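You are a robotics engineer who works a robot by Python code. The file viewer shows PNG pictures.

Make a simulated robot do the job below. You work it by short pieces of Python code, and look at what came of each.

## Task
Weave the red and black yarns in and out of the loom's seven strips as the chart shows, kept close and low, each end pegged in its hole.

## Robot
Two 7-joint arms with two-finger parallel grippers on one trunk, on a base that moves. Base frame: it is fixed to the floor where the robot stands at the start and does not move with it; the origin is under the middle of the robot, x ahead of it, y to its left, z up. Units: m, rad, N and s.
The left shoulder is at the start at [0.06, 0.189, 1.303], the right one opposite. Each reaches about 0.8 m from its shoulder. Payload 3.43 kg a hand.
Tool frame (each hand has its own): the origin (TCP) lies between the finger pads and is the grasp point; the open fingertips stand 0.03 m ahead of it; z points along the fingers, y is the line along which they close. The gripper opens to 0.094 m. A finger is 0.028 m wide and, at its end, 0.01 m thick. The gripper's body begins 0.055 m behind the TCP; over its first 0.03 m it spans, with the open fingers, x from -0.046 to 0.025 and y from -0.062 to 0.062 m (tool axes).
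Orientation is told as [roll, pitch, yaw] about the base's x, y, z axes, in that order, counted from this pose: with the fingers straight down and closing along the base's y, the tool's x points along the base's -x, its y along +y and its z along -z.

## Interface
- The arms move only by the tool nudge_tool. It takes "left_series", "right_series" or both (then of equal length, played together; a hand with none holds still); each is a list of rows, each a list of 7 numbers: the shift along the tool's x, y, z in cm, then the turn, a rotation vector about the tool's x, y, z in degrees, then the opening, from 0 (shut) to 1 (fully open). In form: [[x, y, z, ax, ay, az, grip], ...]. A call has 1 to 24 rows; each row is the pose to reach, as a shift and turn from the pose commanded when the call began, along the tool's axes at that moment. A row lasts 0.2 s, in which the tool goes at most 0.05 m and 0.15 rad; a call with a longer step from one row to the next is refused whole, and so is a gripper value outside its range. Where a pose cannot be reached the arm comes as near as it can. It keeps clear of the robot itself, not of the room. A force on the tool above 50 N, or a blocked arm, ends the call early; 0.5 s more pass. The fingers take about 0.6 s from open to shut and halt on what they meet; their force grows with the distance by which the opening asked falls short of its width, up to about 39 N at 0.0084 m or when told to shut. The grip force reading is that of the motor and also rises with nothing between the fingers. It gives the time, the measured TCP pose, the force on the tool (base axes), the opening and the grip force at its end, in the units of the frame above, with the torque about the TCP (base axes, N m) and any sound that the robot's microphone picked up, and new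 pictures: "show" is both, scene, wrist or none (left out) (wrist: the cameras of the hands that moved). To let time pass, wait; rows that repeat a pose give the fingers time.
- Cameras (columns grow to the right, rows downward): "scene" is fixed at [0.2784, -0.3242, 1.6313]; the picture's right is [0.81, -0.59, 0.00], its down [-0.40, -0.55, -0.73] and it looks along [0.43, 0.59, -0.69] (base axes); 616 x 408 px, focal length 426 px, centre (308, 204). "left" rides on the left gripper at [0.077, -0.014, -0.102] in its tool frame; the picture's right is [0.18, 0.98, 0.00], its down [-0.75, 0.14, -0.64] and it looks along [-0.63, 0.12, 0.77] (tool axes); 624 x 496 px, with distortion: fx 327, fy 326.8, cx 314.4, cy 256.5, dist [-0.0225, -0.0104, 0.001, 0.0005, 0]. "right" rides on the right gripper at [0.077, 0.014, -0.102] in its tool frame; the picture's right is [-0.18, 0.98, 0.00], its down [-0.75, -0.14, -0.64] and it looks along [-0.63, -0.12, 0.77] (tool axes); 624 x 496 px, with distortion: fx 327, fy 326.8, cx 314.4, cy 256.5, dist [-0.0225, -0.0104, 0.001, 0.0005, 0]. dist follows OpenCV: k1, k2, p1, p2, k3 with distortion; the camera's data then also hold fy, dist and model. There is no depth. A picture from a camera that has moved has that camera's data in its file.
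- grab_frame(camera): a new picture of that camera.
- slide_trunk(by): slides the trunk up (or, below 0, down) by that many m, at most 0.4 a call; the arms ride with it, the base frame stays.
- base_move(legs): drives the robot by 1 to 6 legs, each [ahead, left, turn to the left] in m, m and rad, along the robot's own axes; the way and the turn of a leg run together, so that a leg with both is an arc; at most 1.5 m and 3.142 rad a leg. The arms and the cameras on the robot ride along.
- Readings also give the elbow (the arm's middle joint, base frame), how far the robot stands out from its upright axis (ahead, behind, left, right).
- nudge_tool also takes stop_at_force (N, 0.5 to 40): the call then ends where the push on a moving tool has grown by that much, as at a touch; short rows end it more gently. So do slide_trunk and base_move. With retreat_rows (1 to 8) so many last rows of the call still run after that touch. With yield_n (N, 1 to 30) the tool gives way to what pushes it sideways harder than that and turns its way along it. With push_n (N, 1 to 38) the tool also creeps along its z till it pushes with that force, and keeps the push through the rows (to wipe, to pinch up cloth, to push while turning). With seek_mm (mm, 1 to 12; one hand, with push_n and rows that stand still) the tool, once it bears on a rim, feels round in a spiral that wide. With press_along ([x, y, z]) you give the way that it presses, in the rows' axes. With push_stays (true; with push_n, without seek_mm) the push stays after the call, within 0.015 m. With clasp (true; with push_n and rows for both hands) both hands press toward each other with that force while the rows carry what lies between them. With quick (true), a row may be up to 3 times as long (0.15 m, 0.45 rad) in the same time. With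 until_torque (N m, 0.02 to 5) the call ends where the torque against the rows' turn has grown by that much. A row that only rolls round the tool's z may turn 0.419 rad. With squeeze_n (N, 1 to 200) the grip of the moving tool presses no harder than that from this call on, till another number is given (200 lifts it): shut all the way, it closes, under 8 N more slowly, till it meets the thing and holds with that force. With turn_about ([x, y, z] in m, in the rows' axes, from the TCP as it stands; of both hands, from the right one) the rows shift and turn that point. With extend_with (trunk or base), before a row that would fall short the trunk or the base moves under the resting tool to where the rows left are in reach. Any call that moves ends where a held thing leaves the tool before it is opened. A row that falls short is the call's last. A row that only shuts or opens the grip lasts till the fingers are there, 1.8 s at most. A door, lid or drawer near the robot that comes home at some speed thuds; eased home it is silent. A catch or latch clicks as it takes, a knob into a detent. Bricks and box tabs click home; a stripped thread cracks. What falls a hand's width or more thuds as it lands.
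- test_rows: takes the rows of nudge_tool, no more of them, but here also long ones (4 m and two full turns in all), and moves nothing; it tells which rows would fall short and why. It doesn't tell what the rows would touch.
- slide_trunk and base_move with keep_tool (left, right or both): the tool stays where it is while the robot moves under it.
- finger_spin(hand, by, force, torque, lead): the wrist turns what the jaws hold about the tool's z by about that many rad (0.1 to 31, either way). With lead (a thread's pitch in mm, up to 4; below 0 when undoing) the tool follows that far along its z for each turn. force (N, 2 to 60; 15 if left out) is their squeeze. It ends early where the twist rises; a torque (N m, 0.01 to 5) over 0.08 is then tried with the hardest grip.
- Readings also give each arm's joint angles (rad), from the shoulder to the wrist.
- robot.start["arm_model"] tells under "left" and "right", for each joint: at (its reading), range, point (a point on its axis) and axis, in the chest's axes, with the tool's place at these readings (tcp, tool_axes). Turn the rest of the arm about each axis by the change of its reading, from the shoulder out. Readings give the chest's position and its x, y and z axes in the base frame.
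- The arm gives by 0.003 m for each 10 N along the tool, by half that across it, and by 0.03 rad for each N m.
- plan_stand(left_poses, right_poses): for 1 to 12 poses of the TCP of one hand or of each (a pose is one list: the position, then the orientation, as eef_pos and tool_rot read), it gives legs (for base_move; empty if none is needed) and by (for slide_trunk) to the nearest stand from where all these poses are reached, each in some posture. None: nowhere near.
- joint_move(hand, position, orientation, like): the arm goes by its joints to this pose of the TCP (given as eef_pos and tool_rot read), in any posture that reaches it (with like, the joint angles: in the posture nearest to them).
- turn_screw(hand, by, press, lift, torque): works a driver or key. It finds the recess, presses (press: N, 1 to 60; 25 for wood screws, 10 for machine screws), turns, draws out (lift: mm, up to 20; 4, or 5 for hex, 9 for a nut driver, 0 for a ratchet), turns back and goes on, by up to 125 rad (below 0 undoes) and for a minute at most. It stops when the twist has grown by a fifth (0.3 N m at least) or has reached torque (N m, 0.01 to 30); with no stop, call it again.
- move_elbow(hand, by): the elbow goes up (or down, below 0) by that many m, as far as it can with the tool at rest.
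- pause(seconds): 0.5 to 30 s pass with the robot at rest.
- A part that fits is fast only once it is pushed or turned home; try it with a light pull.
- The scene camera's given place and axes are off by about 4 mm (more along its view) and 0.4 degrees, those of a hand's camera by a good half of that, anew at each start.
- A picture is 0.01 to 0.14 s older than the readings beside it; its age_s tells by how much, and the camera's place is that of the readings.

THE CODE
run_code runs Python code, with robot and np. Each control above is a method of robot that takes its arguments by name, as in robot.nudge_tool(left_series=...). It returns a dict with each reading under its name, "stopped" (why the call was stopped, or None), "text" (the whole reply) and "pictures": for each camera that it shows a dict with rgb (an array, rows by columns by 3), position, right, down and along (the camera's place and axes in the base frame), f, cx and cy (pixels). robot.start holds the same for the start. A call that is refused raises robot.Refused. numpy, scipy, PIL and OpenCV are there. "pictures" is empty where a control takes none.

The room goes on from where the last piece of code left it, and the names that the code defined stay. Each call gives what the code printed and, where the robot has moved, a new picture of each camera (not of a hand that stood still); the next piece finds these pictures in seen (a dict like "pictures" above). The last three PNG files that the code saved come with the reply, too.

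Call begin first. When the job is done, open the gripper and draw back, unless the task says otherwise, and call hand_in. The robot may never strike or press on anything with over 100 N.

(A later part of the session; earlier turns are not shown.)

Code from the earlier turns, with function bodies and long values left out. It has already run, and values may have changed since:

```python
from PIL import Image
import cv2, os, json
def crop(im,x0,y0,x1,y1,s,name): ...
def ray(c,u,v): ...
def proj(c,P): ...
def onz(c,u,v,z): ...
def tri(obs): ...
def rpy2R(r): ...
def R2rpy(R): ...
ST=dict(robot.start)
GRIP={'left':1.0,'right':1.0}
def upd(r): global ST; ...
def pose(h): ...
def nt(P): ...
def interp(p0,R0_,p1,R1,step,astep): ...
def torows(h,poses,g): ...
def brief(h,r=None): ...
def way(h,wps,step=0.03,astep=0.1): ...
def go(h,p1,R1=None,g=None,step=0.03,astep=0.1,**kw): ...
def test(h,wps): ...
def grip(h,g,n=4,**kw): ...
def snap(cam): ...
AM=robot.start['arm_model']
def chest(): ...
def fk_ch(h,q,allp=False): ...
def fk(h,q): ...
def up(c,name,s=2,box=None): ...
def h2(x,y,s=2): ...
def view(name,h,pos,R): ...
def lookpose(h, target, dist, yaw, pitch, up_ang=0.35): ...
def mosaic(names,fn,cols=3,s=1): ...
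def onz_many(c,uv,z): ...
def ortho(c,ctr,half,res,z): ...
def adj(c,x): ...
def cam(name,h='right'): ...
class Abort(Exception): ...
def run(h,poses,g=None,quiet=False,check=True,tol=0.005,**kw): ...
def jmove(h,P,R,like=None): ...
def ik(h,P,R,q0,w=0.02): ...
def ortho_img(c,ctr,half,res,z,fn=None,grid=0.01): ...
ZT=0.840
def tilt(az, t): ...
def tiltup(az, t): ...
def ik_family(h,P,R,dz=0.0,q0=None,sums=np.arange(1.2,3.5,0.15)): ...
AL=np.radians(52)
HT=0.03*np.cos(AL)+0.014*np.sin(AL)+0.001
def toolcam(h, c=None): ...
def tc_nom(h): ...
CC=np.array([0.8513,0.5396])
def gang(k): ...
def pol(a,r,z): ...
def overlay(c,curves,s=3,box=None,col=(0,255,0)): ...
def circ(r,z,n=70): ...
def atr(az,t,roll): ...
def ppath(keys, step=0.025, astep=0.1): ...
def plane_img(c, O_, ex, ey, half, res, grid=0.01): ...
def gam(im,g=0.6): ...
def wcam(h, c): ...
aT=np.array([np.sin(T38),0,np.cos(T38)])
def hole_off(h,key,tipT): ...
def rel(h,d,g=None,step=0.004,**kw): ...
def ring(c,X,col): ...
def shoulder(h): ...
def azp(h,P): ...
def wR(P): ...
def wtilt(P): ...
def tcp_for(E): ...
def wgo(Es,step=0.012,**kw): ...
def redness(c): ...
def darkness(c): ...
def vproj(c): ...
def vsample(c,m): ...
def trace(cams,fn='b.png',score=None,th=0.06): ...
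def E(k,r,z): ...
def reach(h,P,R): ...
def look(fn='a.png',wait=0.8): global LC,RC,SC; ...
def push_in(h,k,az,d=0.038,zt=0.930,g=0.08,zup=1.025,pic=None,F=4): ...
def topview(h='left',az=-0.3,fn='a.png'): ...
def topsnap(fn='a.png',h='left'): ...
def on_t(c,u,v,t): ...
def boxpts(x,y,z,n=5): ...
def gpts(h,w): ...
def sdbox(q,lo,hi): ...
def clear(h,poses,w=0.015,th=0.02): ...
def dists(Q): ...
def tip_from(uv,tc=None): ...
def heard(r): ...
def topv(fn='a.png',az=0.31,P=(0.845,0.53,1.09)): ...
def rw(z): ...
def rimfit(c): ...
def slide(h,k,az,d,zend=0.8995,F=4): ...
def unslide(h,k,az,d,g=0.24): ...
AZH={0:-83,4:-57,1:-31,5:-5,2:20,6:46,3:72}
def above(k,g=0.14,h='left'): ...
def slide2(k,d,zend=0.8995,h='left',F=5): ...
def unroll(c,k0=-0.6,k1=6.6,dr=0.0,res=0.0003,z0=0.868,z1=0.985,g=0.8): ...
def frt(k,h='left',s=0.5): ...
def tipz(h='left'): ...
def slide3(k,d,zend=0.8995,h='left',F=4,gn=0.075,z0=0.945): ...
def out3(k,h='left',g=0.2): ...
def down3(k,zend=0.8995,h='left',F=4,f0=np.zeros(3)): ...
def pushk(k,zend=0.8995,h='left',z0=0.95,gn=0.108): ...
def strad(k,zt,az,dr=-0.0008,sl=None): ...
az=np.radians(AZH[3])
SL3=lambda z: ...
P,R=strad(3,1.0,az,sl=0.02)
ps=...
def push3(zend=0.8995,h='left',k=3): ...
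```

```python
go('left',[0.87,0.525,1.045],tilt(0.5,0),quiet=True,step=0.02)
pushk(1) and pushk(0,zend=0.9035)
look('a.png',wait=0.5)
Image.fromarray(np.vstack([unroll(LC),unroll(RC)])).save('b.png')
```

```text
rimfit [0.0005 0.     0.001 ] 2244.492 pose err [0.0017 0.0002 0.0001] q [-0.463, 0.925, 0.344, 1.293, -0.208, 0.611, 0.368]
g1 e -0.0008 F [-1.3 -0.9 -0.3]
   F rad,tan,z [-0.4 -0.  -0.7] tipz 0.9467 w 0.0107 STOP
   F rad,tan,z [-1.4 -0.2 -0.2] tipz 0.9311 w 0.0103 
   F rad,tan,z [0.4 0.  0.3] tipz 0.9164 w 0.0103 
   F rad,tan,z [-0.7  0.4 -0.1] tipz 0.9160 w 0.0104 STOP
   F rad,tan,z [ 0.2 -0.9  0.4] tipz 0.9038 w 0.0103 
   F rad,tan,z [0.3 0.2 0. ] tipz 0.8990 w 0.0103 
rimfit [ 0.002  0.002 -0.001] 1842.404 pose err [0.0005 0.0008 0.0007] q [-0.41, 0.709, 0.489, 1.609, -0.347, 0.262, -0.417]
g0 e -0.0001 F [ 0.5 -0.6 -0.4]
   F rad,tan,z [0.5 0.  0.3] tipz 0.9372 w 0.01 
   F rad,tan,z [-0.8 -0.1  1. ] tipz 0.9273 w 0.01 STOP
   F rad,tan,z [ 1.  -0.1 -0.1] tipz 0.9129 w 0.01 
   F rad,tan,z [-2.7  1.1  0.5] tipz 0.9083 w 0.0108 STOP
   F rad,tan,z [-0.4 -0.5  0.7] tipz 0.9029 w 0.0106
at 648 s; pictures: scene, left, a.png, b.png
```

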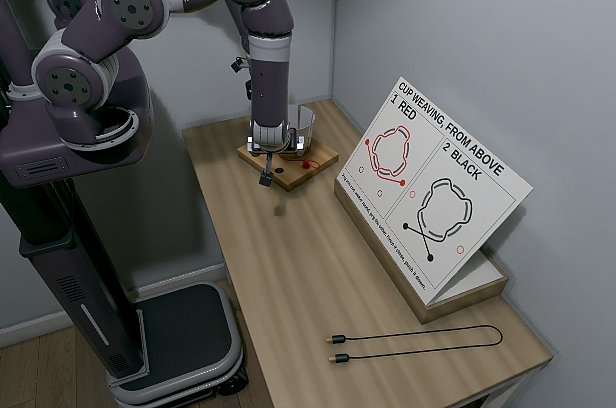

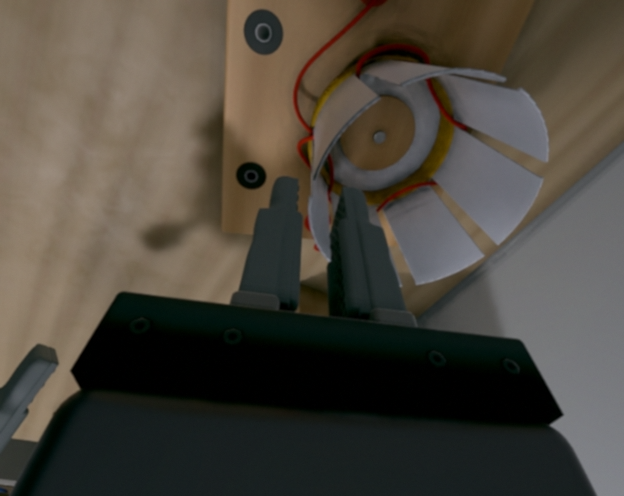

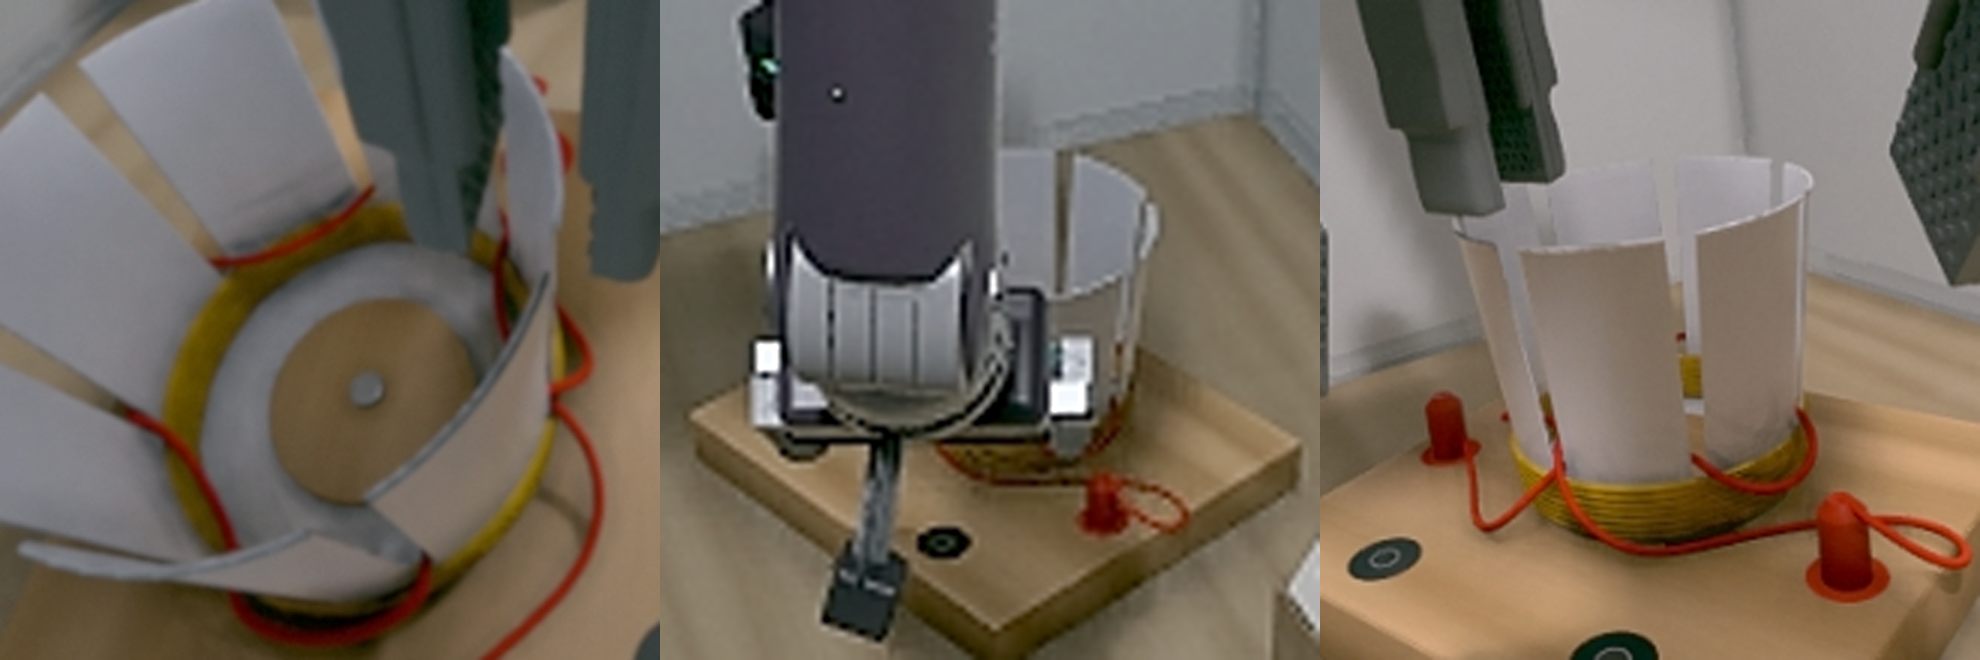

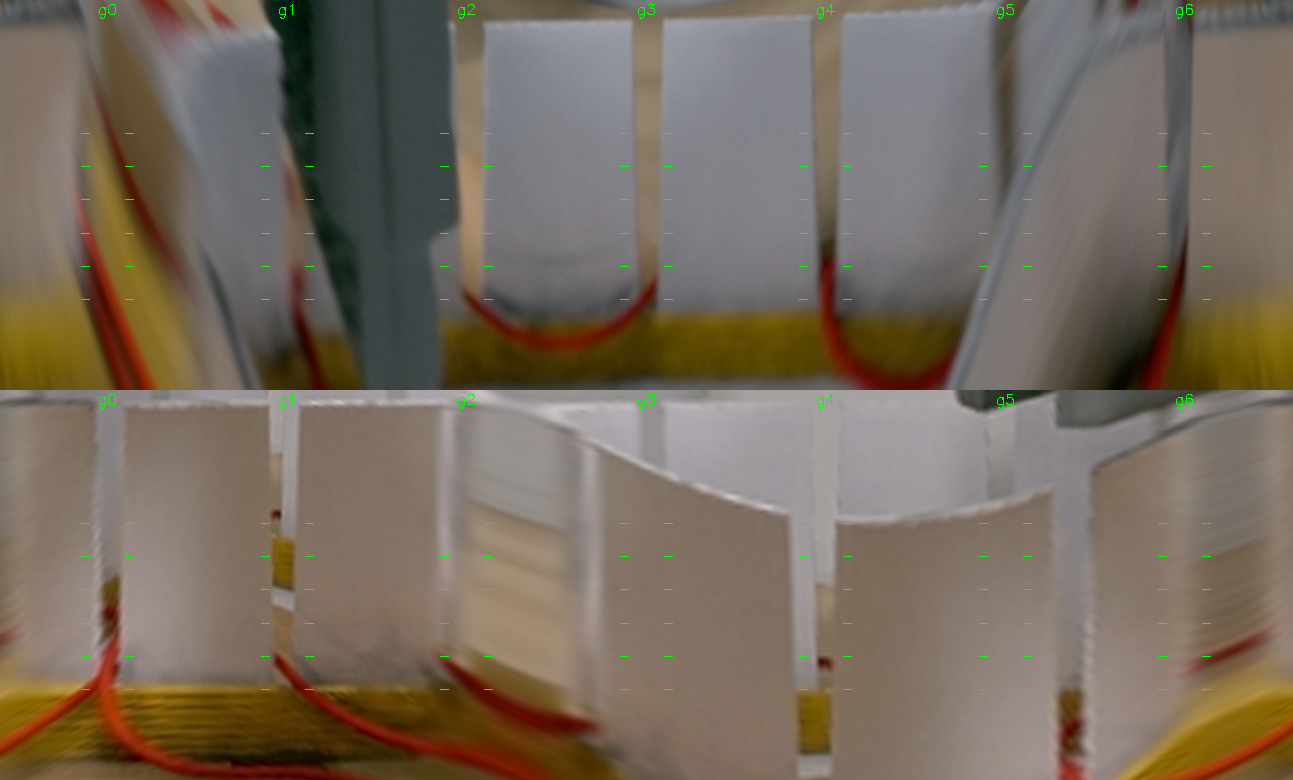

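```python
T1=topview('left',az=-0.3,fn='a.png')
d,s=rimfit(T1); print(d,s)
im=ortho_img(T1,np.array([CC[0],CC[1]]),0.13,0.0003,0.899,grid=0)
def rings_on(im,ctr=CC,res=0.0003,rs=(0.0565,0.0665,0.0765),off=(0,0)):
    n=im.shape[0]
    for r_ in rs:
        for a in np.linspace(0,2*np.pi,90):
            x,y=ctr[0]+off[0]+r_*np.cos(a),ctr[1]+off[1]+r_*np.sin(a); cv2.circle(im,(int(round((ctr[1]-y)/res+(n-1)/2)),int(round((ctr[0]-x)/res+(n-1)/2))),1,(0,255,0),-1)
    return im
Image.fromarray(rings_on(gam(im,0.8).copy(),rs=(0.0465,0.0565,0.0665,0.0765),off=d[:2])).save('b.png')
```

```text
[ 0.001  0.001 -0.002] 2942.9048
at 650 s; pictures: scene, left, a.png, b.png
```

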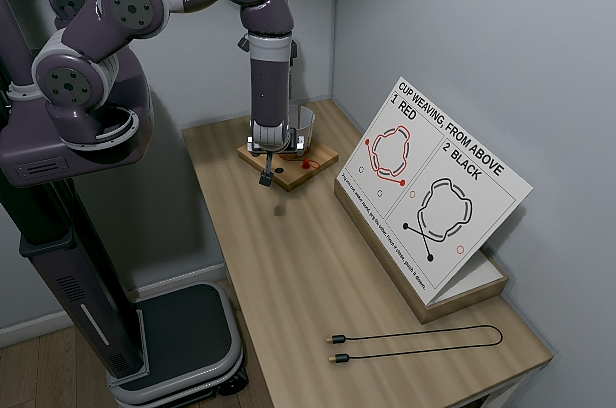

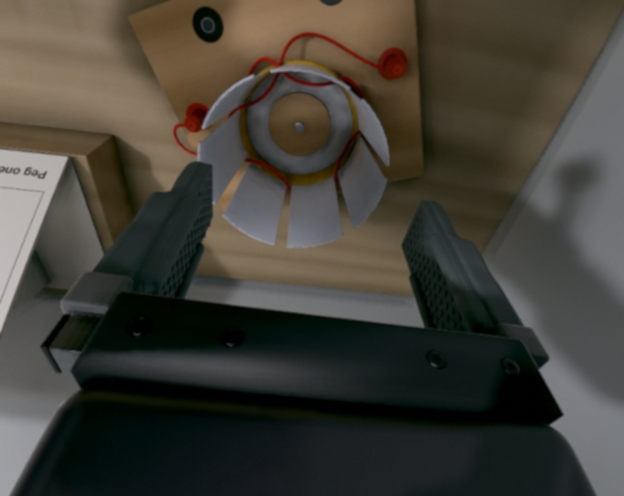

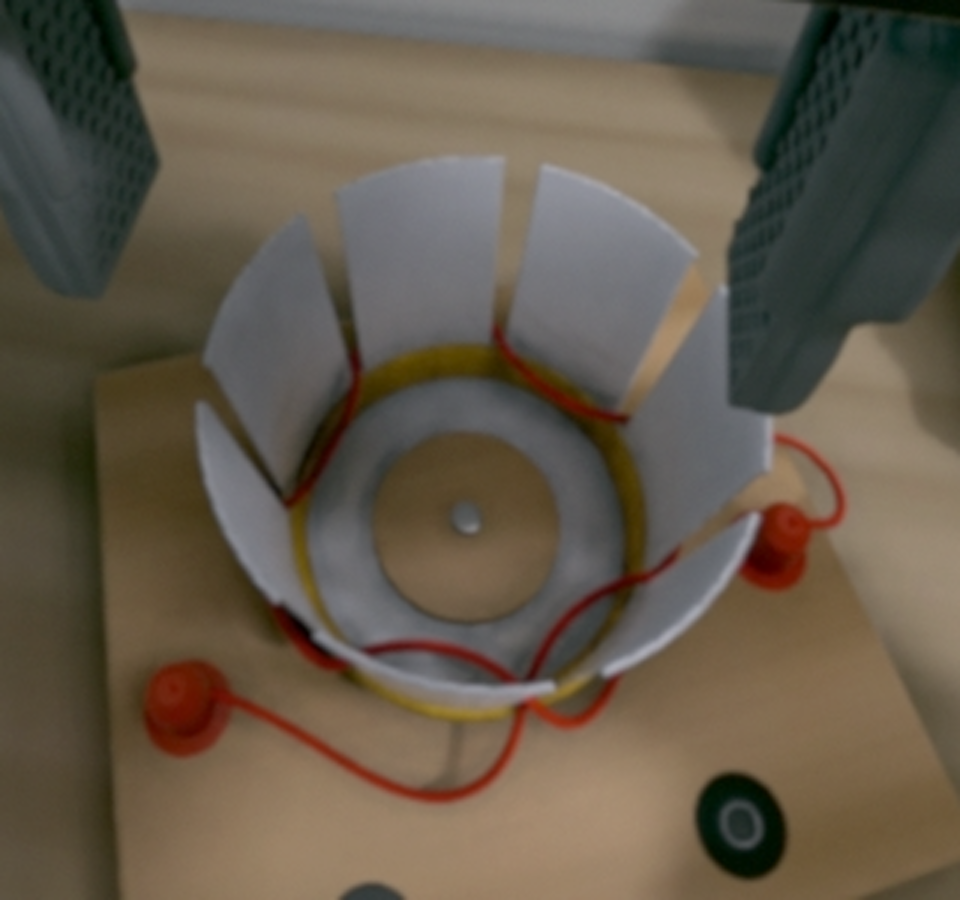

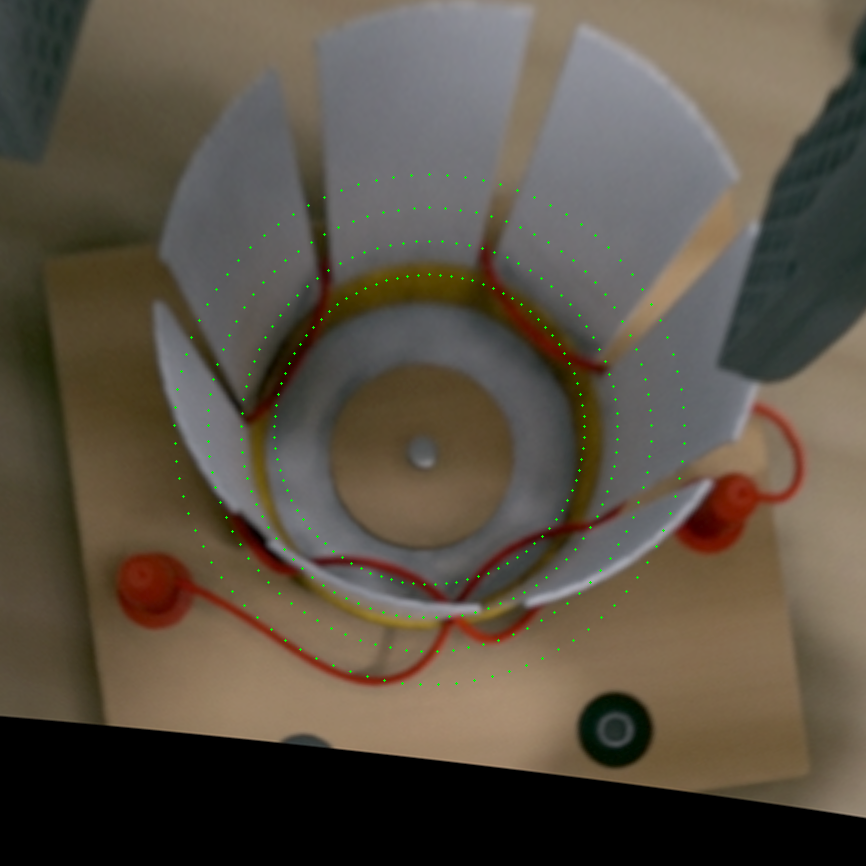

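```python
P=np.array([0.84,0.67,1.27]); R=tilt(azp('left',P),0.55)
ps=way('left',[(np.array([0.84,0.60,1.17]),tilt(-0.3,0.25)),(P,R)],0.03,0.1); clear('left',ps,w=0.094,th=0.05)
run('left',ps); print('elbow',ST['left_elbow'] if 'left_elbow' in ST else [k for k in ST if 'elbow' in k])
ps=way('right',[(np.array([0.64,0.25,1.10]),tilt(0.2,0.3)),(np.array([0.60,0.02,1.09]),tilt(-0.7,0.0))],0.03,0.1); clear('right',ps,w=0.094,th=0.06)
run('right',ps)
print(chest()[0])
```

```text
clearances {}
left t 652.7 pos [0.8423, 0.6682, 1.2703] rot [-0.001, -0.549, -0.243] F [-0.6, 0.6, 0.7] w 0.0942 gf 0.0 stop None
   err 0.0029 q [0.014, -0.051, 0.389, 2.03, -0.005, 0.223, 0.009]
elbow [0.5307, 0.7451, 1.6122]
clearances {}
right hand would fall short: row 16, 17, 18, 19 (row 16: joint 5 at its end (1 is at the shoulder); short by 0.018 m and 0.07 rad; another posture of the arm reaches the last pose; with extend_with the robot looks for a place from which the rows are in reach)
Traceback (most recent call last):
  File "code112", line 5, in <module>
    run('right',ps)
    ~~~^^^^^^^^^^^^
  File "code14", line 11, in run
    if 'every row is in reach' not in t: print(t); raise Abort('reach')
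                                                   ^^^^^^^^^^^^^^^^^^^^
Abort: reach
at 653 s; pictures: scene, left
```

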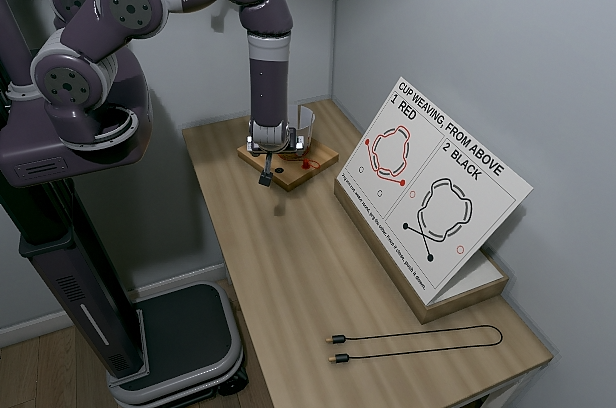

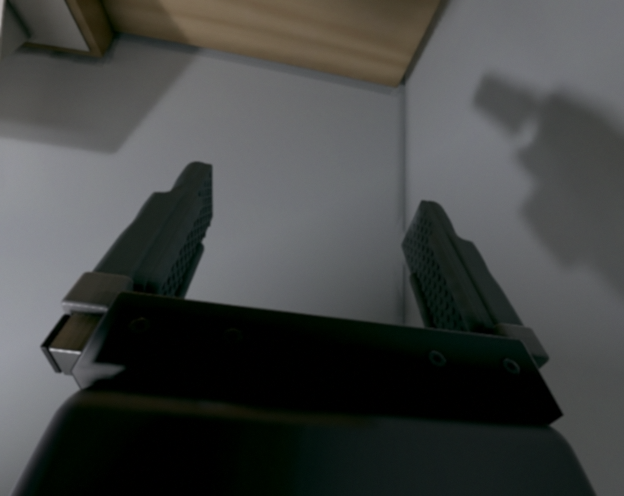

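```python
print(ST['right_joint angles'])
P,R=pose('right'); P1=np.array([0.72,0.35,1.04])
go('right',P1,tilt(azp('right',P1),0.75),astep=0.08)
P2=np.array([0.60,0.02,1.07])
ps=[]
for s in np.linspace(0,1,19)[1:]:
    p=P1+(P2-P1)*s; ps.append((p,tilt(azp('right',p),0.75*(1-s))))
clear('right',ps,w=0.094,th=0.06)
run('right',ps)
upd(robot.pause(seconds=0.5)); c=wcam('right',snap('right'))
ortho_img(c,np.array([0.59,-0.035]),0.07,0.0002,0.848,'a.png')
```

```text
[0.239, 0.855, 0.276, 2.072, -1.379, -0.759, -0.096]
right t 655.9 pos [0.7208, 0.3511, 1.0387] rot [0.001, -0.749, -0.13] F [0.7, -0.2, -0.5] w 0.0941 gf 0.0 stop None
   err 0.0019 q [-0.122, 0.719, 0.503, 2.197, -0.005, -1.026, -0.002]
clearances {}
right t 660.7 pos [0.5983, 0.017, 1.073] rot [0.001, 0.001, -1.006] F [-0.5, -0.3, -1.0] w 0.0941 gf 0.1 stop None
   err 0.0046 q [0.75, 0.885, 0.056, 1.618, 0.003, 0.581, -0.005]
at 661 s; pictures: scene, right, a.png
```

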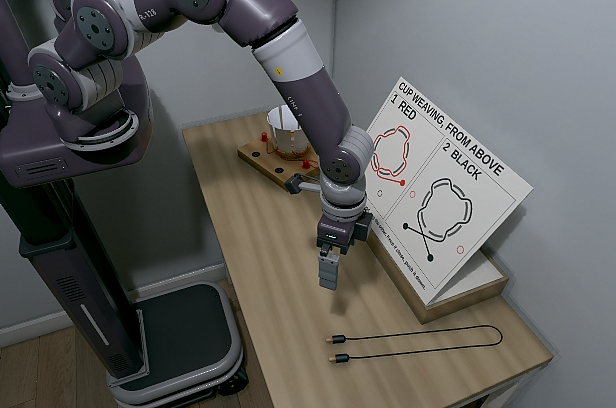

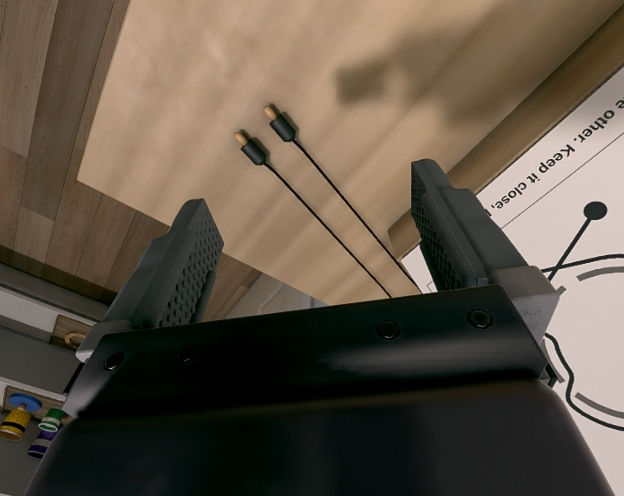

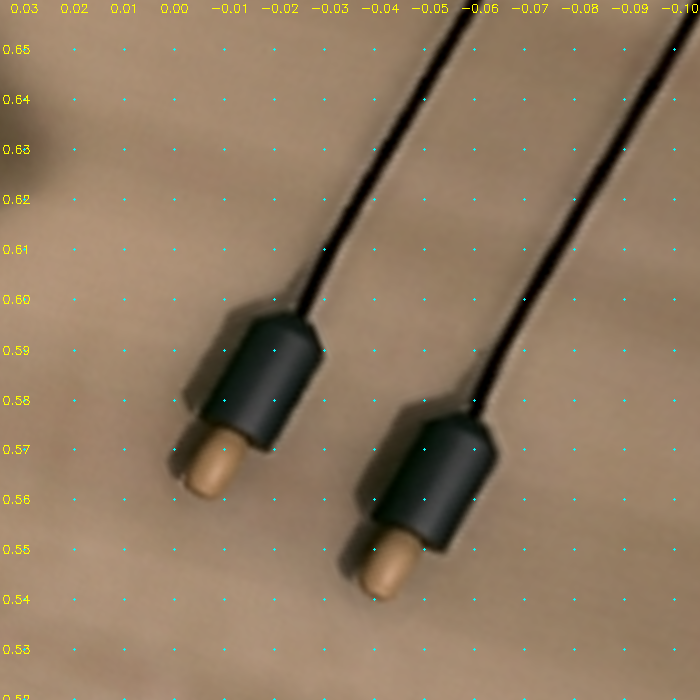

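```python
upd(robot.slide_trunk(by=-0.09)); print(chest()[0])
BL=np.array([0.5825,-0.0175]); aL=np.radians(151)
R=tilt(aL-np.pi,0)
go('right',[BL[0],BL[1],0.90],R,g=0.27,step=0.015)
upd(robot.pause(seconds=0.5)); c=wcam('right',snap('right'))
im=ortho_img(c,np.array([0.575,-0.03]),0.05,0.00014,0.848)
print(pose('right')[0]); Image.fromarray(gam(im,0.8)).save('a.png')
```

```text
[0.3499 0.5969 1.231 ]
right t 665.0 pos [0.5833, -0.0197, 0.8978] rot [0.002, -0.002, -0.507] F [-0.1, 0.5, -0.5] w 0.0249 gf 0.0 stop None
   err 0.0032 q [0.819, 1.15, 0.054, 1.407, 0.007, 0.527, -0.576]
[ 0.5832 -0.0201  0.8977]
at 665 s; pictures: scene, right, left, a.png
```

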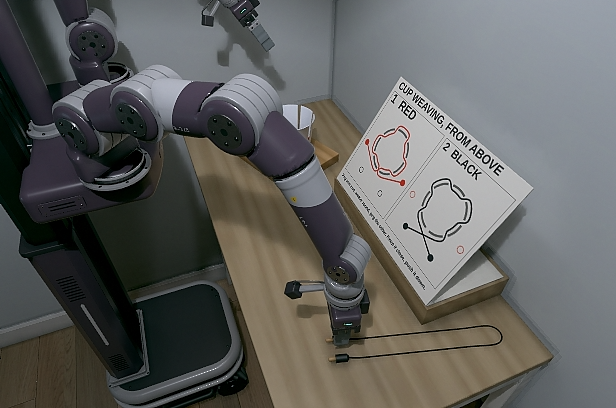

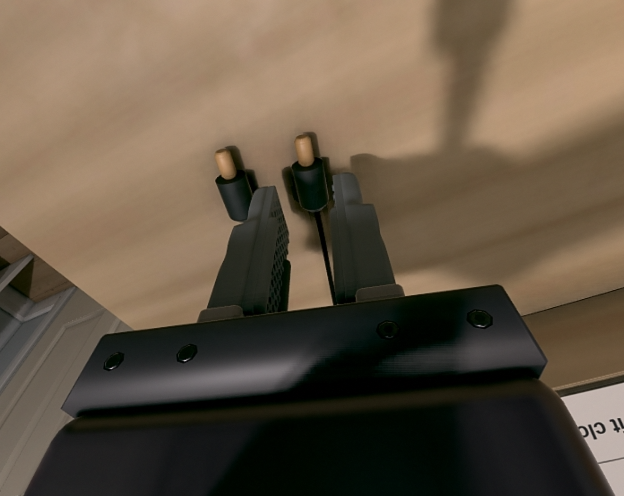

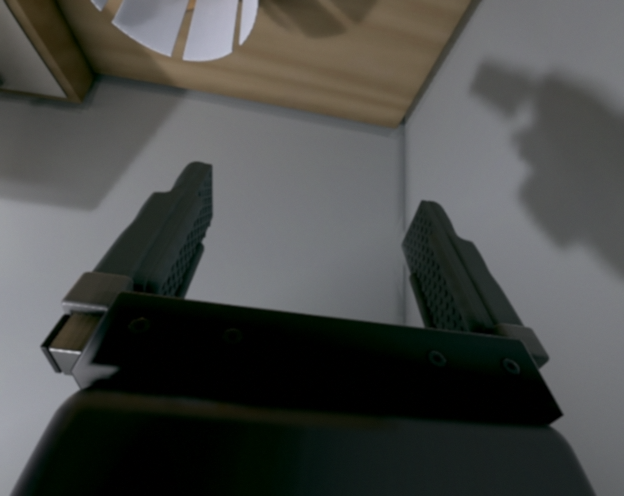

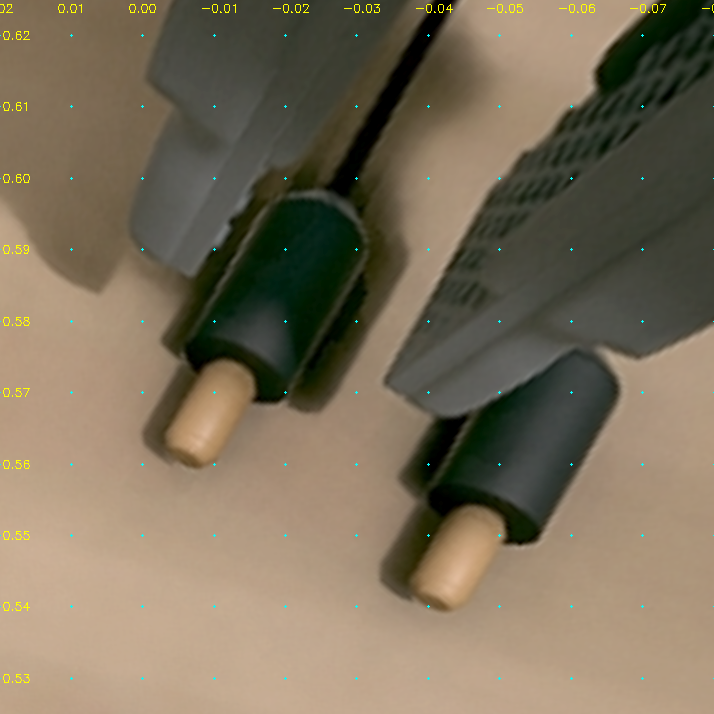

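```python
go('right',[0.5825,-0.0185,0.882],R,step=0.006,quiet=True)
go('right',[0.5825,-0.0185,0.8735],R,step=0.002,stop_at_force=5)
grip('right',0.0,n=3)
rel('right',[0,0,0.03],step=0.008)
```

```text
right t 667.8 pos [0.5829, -0.0182, 0.8735] rot [0.0, 0.0, -0.503] F [0.3, 0.4, -0.1] w 0.0249 gf 0.2 stop None
   err 0.0005 q [0.819, 1.211, 0.063, 1.358, -0.003, 0.508, -0.571]
right t 668.8 pos [0.5814, -0.0185, 0.8728] rot [0.0, 0.002, -0.503] F [0.0, 1.0, 0.8] w 0.0147 gf 39.4 stop None
right t 670.0 pos [0.5811, -0.0189, 0.9054] rot [0.0, 0.002, -0.503] F [-0.6, -0.3, -0.6] w 0.0147 gf 38.5 stop None
   err 0.0026 q [0.82, 1.127, 0.061, 1.415, -0.003, 0.534, -0.572]
at 670 s; pictures: scene, right
```

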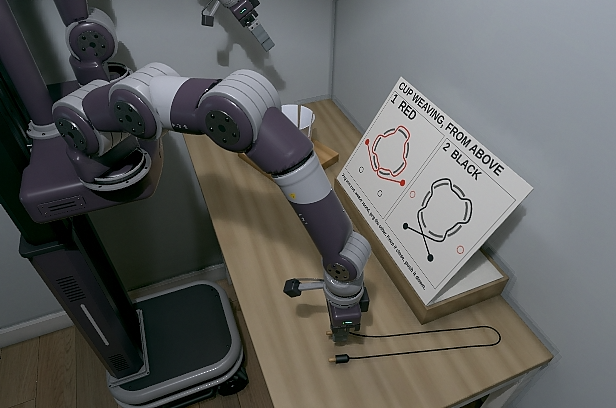

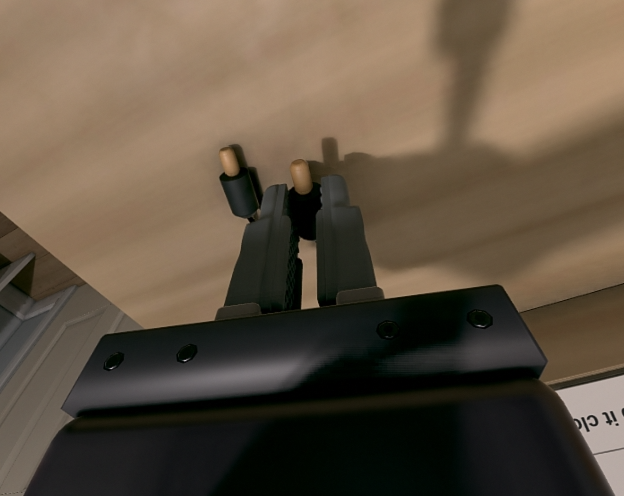

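```python
def best_ik(h,P,R,dz=0.0,n=14,seed=0):
    rg=np.array(AM[h]['range']); rs=np.random.RandomState(seed); out=[]
    s_=1 if h=='right' else -1
    for q5 in (-1.3,0.0,1.3):
      for q6 in (-0.9,0.6):
        for q7 in (-2.2,0,2.2):
            q0=np.array(ST[h+'_joint angles'],float); q0[4:]=q5,q6,q7
            f=ik_family(h,P,R,dz,q0,sums=[2.4,2.7,3.0])
            for q,m in f:
                if m>0 and not any(np.abs(q-o[0]).max()<0.05 for o in out): out.append((q,m))
    return sorted(out,key=lambda x:-x[1])
for xy in ((0.62,0.23),(0.57,0.10)):
  for azd in (70,45,20):
    o=best_ik('right',np.array([*xy,0.8705]),atr(np.radians(azd),AL,np.pi))
    print(xy,azd,[(list(np.round(q,2)),round(m,2)) for q,m in o[:2]])
```

```text
(0.62, 0.23) 70 [([np.float64(0.74), np.float64(0.82), np.float64(1.3), np.float64(0.58), np.float64(-2.41), np.float64(-1.21), np.float64(-2.77)], np.float64(0.23))]
(0.62, 0.23) 45 [([np.float64(0.83), np.float64(0.75), np.float64(1.17), np.float64(1.08), np.float64(-1.97), np.float64(-0.96), np.float64(-2.98)], np.float64(0.02)), ([np.float64(0.83), np.float64(0.75), np.float64(1.17), np.float64(1.08), np.float64(1.17), np.float64(0.96), np.float64(0.16)], np.float64(0.0))]
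(0.62, 0.23) 20 []
(0.57, 0.1) 70 [([np.float64(0.98), np.float64(1.23), np.float64(0.88), np.float64(0.29), np.float64(-2.62), np.float64(-1.53), np.float64(-2.7)], np.float64(0.24))]
(0.57, 0.1) 45 [([np.float64(1.08), np.float64(1.04), np.float64(0.85), np.float64(0.8), np.float64(-2.33), np.float64(-1.18), np.float64(-2.74)], np.float64(0.26))]
(0.57, 0.1) 20 [([np.float64(1.14), np.float64(0.72), np.float64(1.49), np.float64(0.49), np.float64(-2.04), np.float64(-1.05), np.float64(-2.64)], np.float64(0.17)), ([np.float64(1.14), np.float64(1.0), np.float64(0.71), np.float64(1.29), np.float64(-1.86), np.float64(-0.94), np.float64(-2.97)], np.float64(0.03))]
at 670 s; pictures: none, as the robot has not moved
```

```python
a70=np.radians(70); u70=np.array([np.cos(a70),np.sin(a70),0])
PL=np.array([0.61,0.22,0.0])
keys=[[*pose('right')[0],aL-np.pi,0,0],[0.56,0.03,0.905,np.radians(120-180),0,0],[*(PL-0.10*u70)[:2],0.895,a70-np.pi,0,0],[*PL[:2],0.885,a70-np.pi,0,0]]
ps=ppath(keys,step=0.012,astep=0.1); clear('right',ps,w=0.015,th=0.03)
run('right',ps)
go('right',[*PL[:2],0.8735],None,step=0.002,stop_at_force=4)
grip('right',0.27,n=3)
rel('right',[0,0,0.06],step=0.012)
```

```text
clearances {('fing', 'table'): (0.015, 23)}
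right t 675.4 pos [0.6114, 0.2197, 0.8829] rot [-0.005, -0.006, -1.922] F [-0.1, -0.3, -0.1] w 0.0147 gf 38.4 stop None
   err 0.0025 q [0.354, 0.714, 0.599, 1.801, -0.201, 0.033, 1.51]
right t 676.9 pos [0.6102, 0.221, 0.873] rot [0.0, -0.007, -1.922] F [0.5, -0.2, 0.3] w 0.0147 gf 38.9 stop None
   err 0.0011 q [0.354, 0.691, 0.691, 1.726, -0.239, 0.03, 1.548]
right t 677.9 pos [0.6103, 0.221, 0.8733] rot [0.0, -0.007, -1.922] F [-0.7, -0.1, 0.6] w 0.0256 gf 0.0 stop None
right t 679.4 pos [0.6079, 0.2202, 0.933] rot [0.0, -0.007, -1.922] F [-0.2, 0.0, -0.3] w 0.0256 gf 0.1 stop None
   err 0.0025 q [0.358, 0.641, 0.445, 1.981, -0.103, 0.073, 1.407]
at 679 s; pictures: scene, right
```

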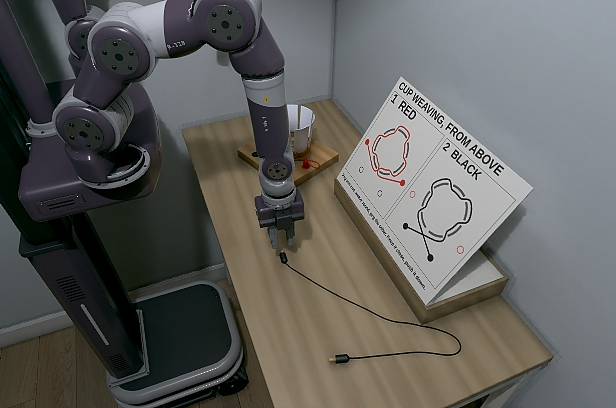

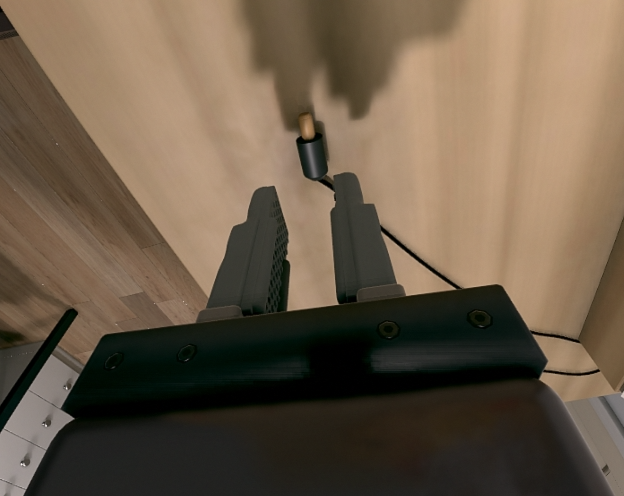

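```python
BR=np.array([0.5625,-0.0530]); R=tilt(aL-np.pi,0)
keys=[[*pose('right')[0],a70-np.pi,0,0],[0.59,0.12,0.95,np.radians(110-180),0,0],[*BR,0.94,aL-np.pi,0,0],[*BR,0.90,aL-np.pi,0,0]]
run('right',ppath(keys,step=0.02,astep=0.1))
upd(robot.pause(seconds=0.5)); c=wcam('right',snap('right'))
im=ortho_img(c,np.array([0.56,-0.05]),0.045,0.00014,0.848)
print(pose('right')[0]); Image.fromarray(gam(im,0.8)).save('a.png')
```

```text
right t 683.5 pos [0.5632, -0.0543, 0.8981] rot [0.001, 0.0, -0.509] F [0.1, 0.2, 0.0] w 0.0256 gf 0.1 stop None
   err 0.0024 q [0.883, 1.175, 0.133, 1.208, 0.0, 0.625, -0.634]
[ 0.5632 -0.054   0.8983]
at 684 s; pictures: scene, right, a.png
```

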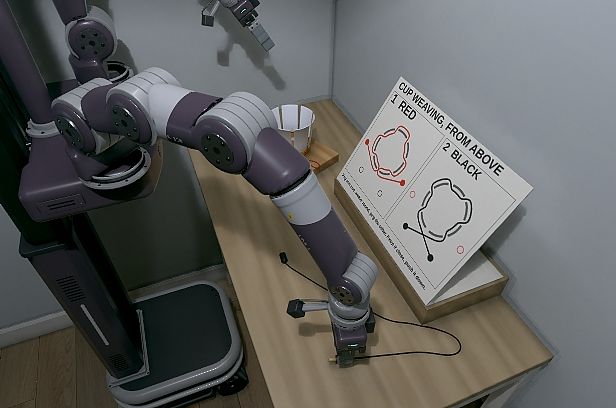

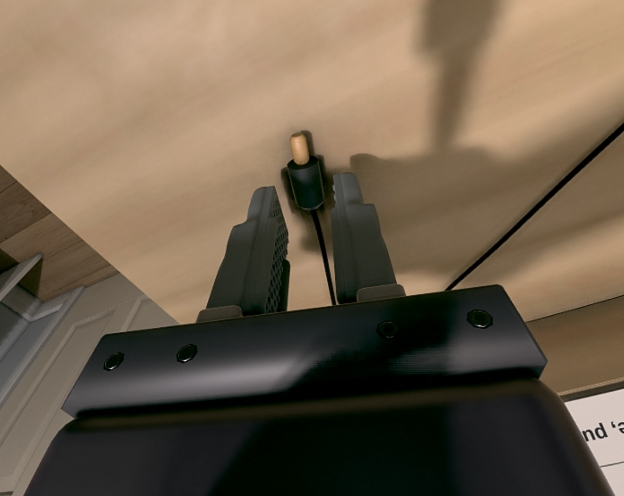

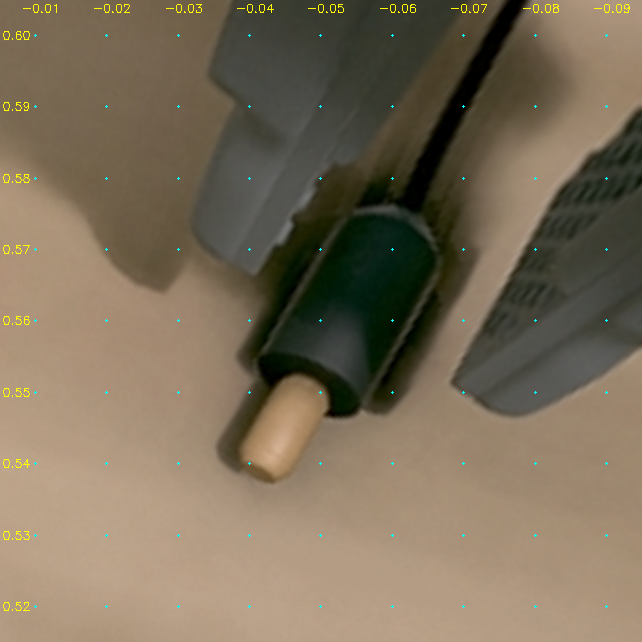

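```python
go('right',[0.561,-0.054,0.882],R,step=0.006,quiet=True)
go('right',[0.561,-0.054,0.8735],R,step=0.002,stop_at_force=5,quiet=True)
grip('right',0.0,n=3)
rel('right',[0,0,0.025],step=0.008,quiet=True)
PR=np.array([0.565,0.10,0.0])
keys=[[*pose('right')[0],aL-np.pi,0,0],[0.525,-0.03,0.895,np.radians(110-180),0,0],[*(PR-0.09*u70)[:2],0.89,a70-np.pi,0,0],[*PR[:2],0.883,a70-np.pi,0,0]]
ps=ppath(keys,step=0.012,astep=0.1)
run('right',ps,quiet=True)
go('right',[*PR[:2],0.8735],None,step=0.002,stop_at_force=4)
grip('right',0.30,n=3)
rel('right',[0,0,0.09],step=0.015)
upd(robot.pause(seconds=0.5)); c=wcam('right',snap('right'))
ortho_img(c,np.array([0.59,0.16]),0.11,0.0003,0.848,'a.png',grid=0.02)
```

```text
right t 687.1 pos [0.5617, -0.0528, 0.8729] rot [0.001, -0.003, -0.509] F [0.2, -0.2, -0.3] w 0.0147 gf 39.2 stop None
right t 694.8 pos [0.5633, 0.0979, 0.8733] rot [-0.001, -0.002, -1.917] F [1.4, 0.6, 3.1] w 0.0147 gf 39.5 stop None
   err 0.0027 q [0.712, 0.885, 0.433, 1.663, -0.017, 0.157, 0.963]
right t 695.8 pos [0.5647, 0.0989, 0.8736] rot [-0.003, -0.002, -1.917] F [0.6, -0.1, 0.3] w 0.0284 gf 0.0 stop None
right t 697.4 pos [0.5623, 0.0998, 0.9608] rot [0.0, -0.004, -1.918] F [-0.3, 0.3, -0.3] w 0.0284 gf 0.1 stop None
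   err 0.0038 q [0.712, 0.637, 0.389, 1.817, -0.01, 0.297, 0.956]
at 698 s; pictures: scene, right, a.png
```

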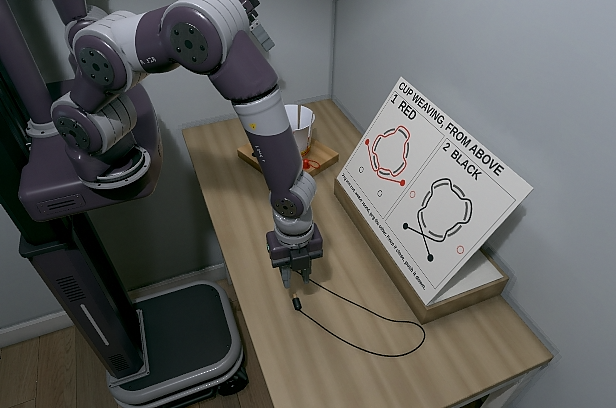

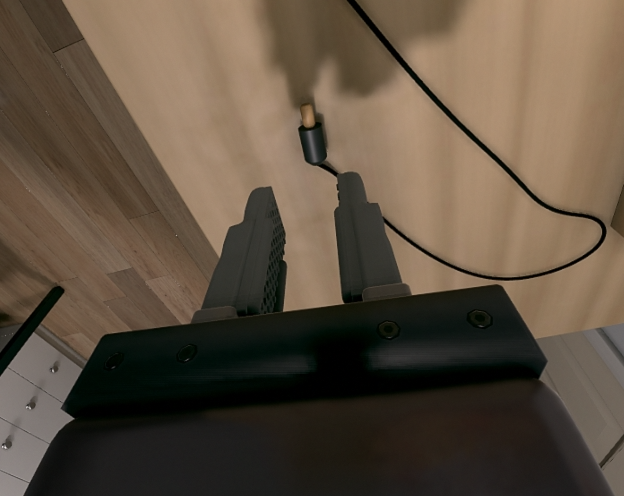

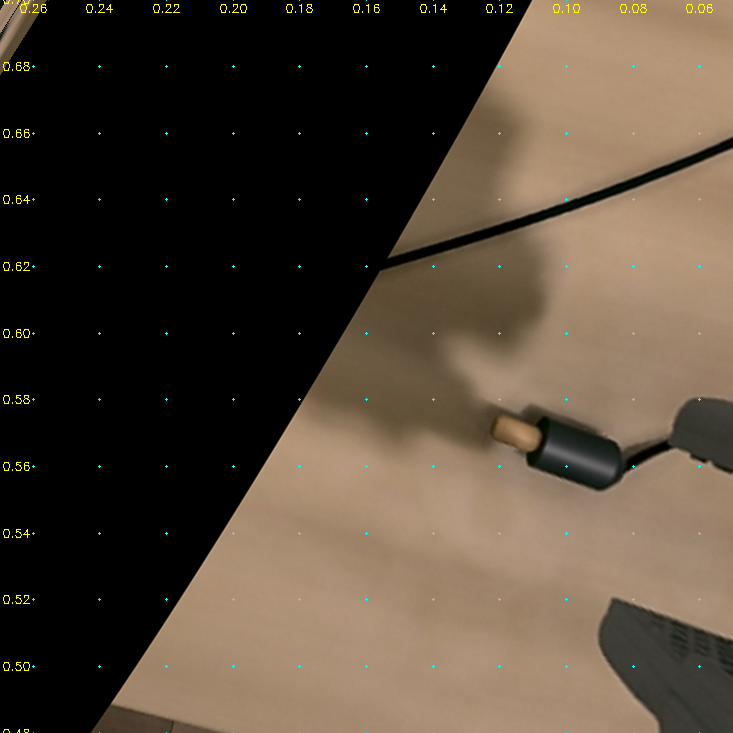

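```python
go('right',[0.58,0.16,1.05],None,step=0.02,quiet=True)
Rp=atr(a70,AL,np.pi); Ph=np.array([0.595,0.18,1.02])
o=best_ik('right',Ph,Rp); print([(np.round(q,2).tolist(),round(m,2)) for q,m in o[:5]])
for z in (0.95,0.8705):
    o2=best_ik('right',np.array([0.604,0.204,z]),Rp); print(z,[(np.round(q,2).tolist(),round(m,2)) for q,m in o2[:5]])
```

```text
[([0.85, 0.35, 1.39, 0.66, -2.53, -1.48, -2.63], np.float64(0.27)), ([0.85, 0.72, 0.49, 1.49, -2.5, -1.24, -2.81], np.float64(0.19))]
0.95 [([0.81, 0.65, 1.05, 1.0, -2.46, -1.23, -2.79], np.float64(0.21))]
0.8705 [([0.81, 0.91, 1.15, 0.64, -2.46, -1.23, -2.79], np.float64(0.21))]
at 700 s; pictures: scene, right
```

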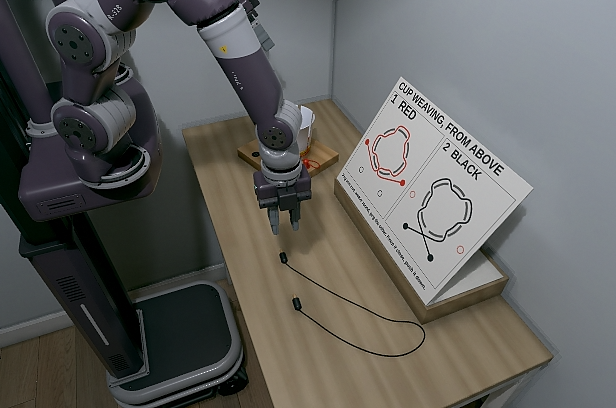

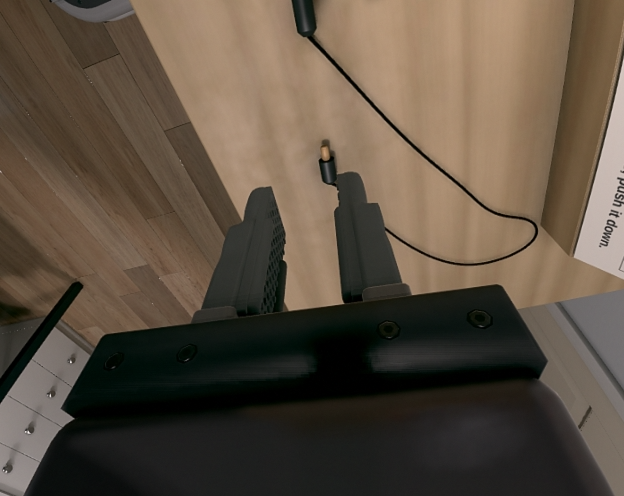

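```python
jmove('right',Ph,Rp,like=[0.85,0.72,0.49,1.49,-2.5,-1.24,-2.81])
ps=way('right',[(np.array([0.600,0.193,0.90]),Rp)],0.015); clear('right',ps,w=0.028,th=0.04)
run('right',ps,g=0.30)
upd(robot.pause(seconds=0.5)); c=wcam('right',snap('right'))
im=ortho_img(c,np.array([0.61,0.22]),0.045,0.00014,0.848)
print(pose('right')[0]); Image.fromarray(gam(im,0.8)).save('a.png')
```

```text
right t 703.5 pos [0.5952, 0.1794, 1.0192] rot [0.004, 0.909, -1.917] F [-0.6, -0.4, 0.4] w 0.0284 gf 0.2 stop None
   q [0.859, 0.7, 0.538, 1.456, -2.499, -1.246, -2.81]
clearances {('fing', 'table'): (0.0309, 8)}
right t 705.7 pos [0.6009, 0.1933, 0.8991] rot [-0.002, 0.912, -1.918] F [-0.1, 0.1, 0.0] w 0.0284 gf 0.1 stop None
   err 0.0013 q [0.833, 1.026, 0.583, 1.244, -2.44, -1.119, -2.908]
[0.6003 0.1939 0.8994]
at 706 s; pictures: scene, right, a.png
```

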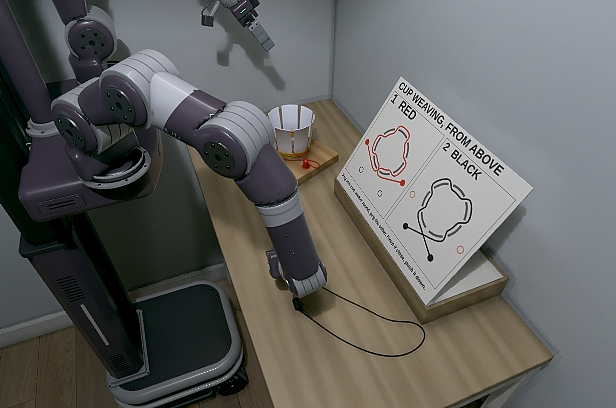

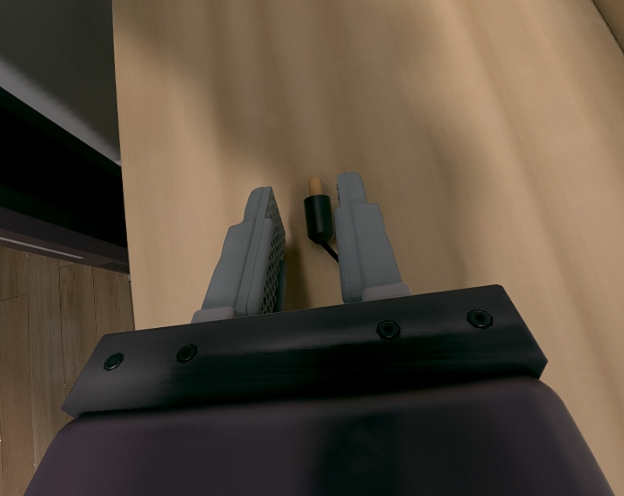

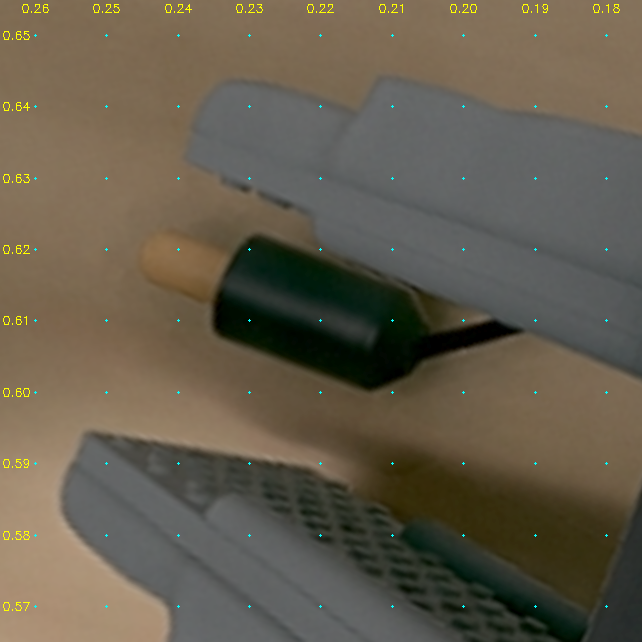

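```python
Pg=np.array([0.6051,0.2043,ZT+HT])
go('right',Pg+[0,0,0.010],Rp,step=0.005,quiet=True)
go('right',Pg,Rp,step=0.002,stop_at_force=5)
grip('right',0.0,n=3)
rel('right',[0,0,0.05],step=0.01)
c=wcam('right',snap('right'))
im=overlay(toolcam('right',c),[np.array([[0.0084,0,0.0477]])-np.outer(np.arange(0,0.044,0.004),aT)],s=5,box=(240,130,380,270))
Image.fromarray(gam(im,0.8)).save('a.png')
```

```text
right t 709.2 pos [0.6034, 0.2051, 0.8705] rot [-0.006, 0.906, -1.927] F [0.2, 0.0, -0.8] w 0.0284 gf 0.0 stop None
   err 0.0019 q [0.81, 1.103, 0.597, 1.199, -2.402, -1.075, -2.932]
right t 710.1 pos [0.6033, 0.2047, 0.8705] rot [-0.008, 0.906, -1.929] F [0.3, -0.1, 0.7] w 0.0142 gf 38.6 stop None
right t 711.5 pos [0.6022, 0.2067, 0.9206] rot [-0.007, 0.903, -1.931] F [-0.1, 0.8, -0.1] w 0.0142 gf 39.3 stop None
   err 0.0023 q [0.81, 0.923, 0.616, 1.33, -2.412, -1.094, -2.909]
at 712 s; pictures: scene, right, a.png
```

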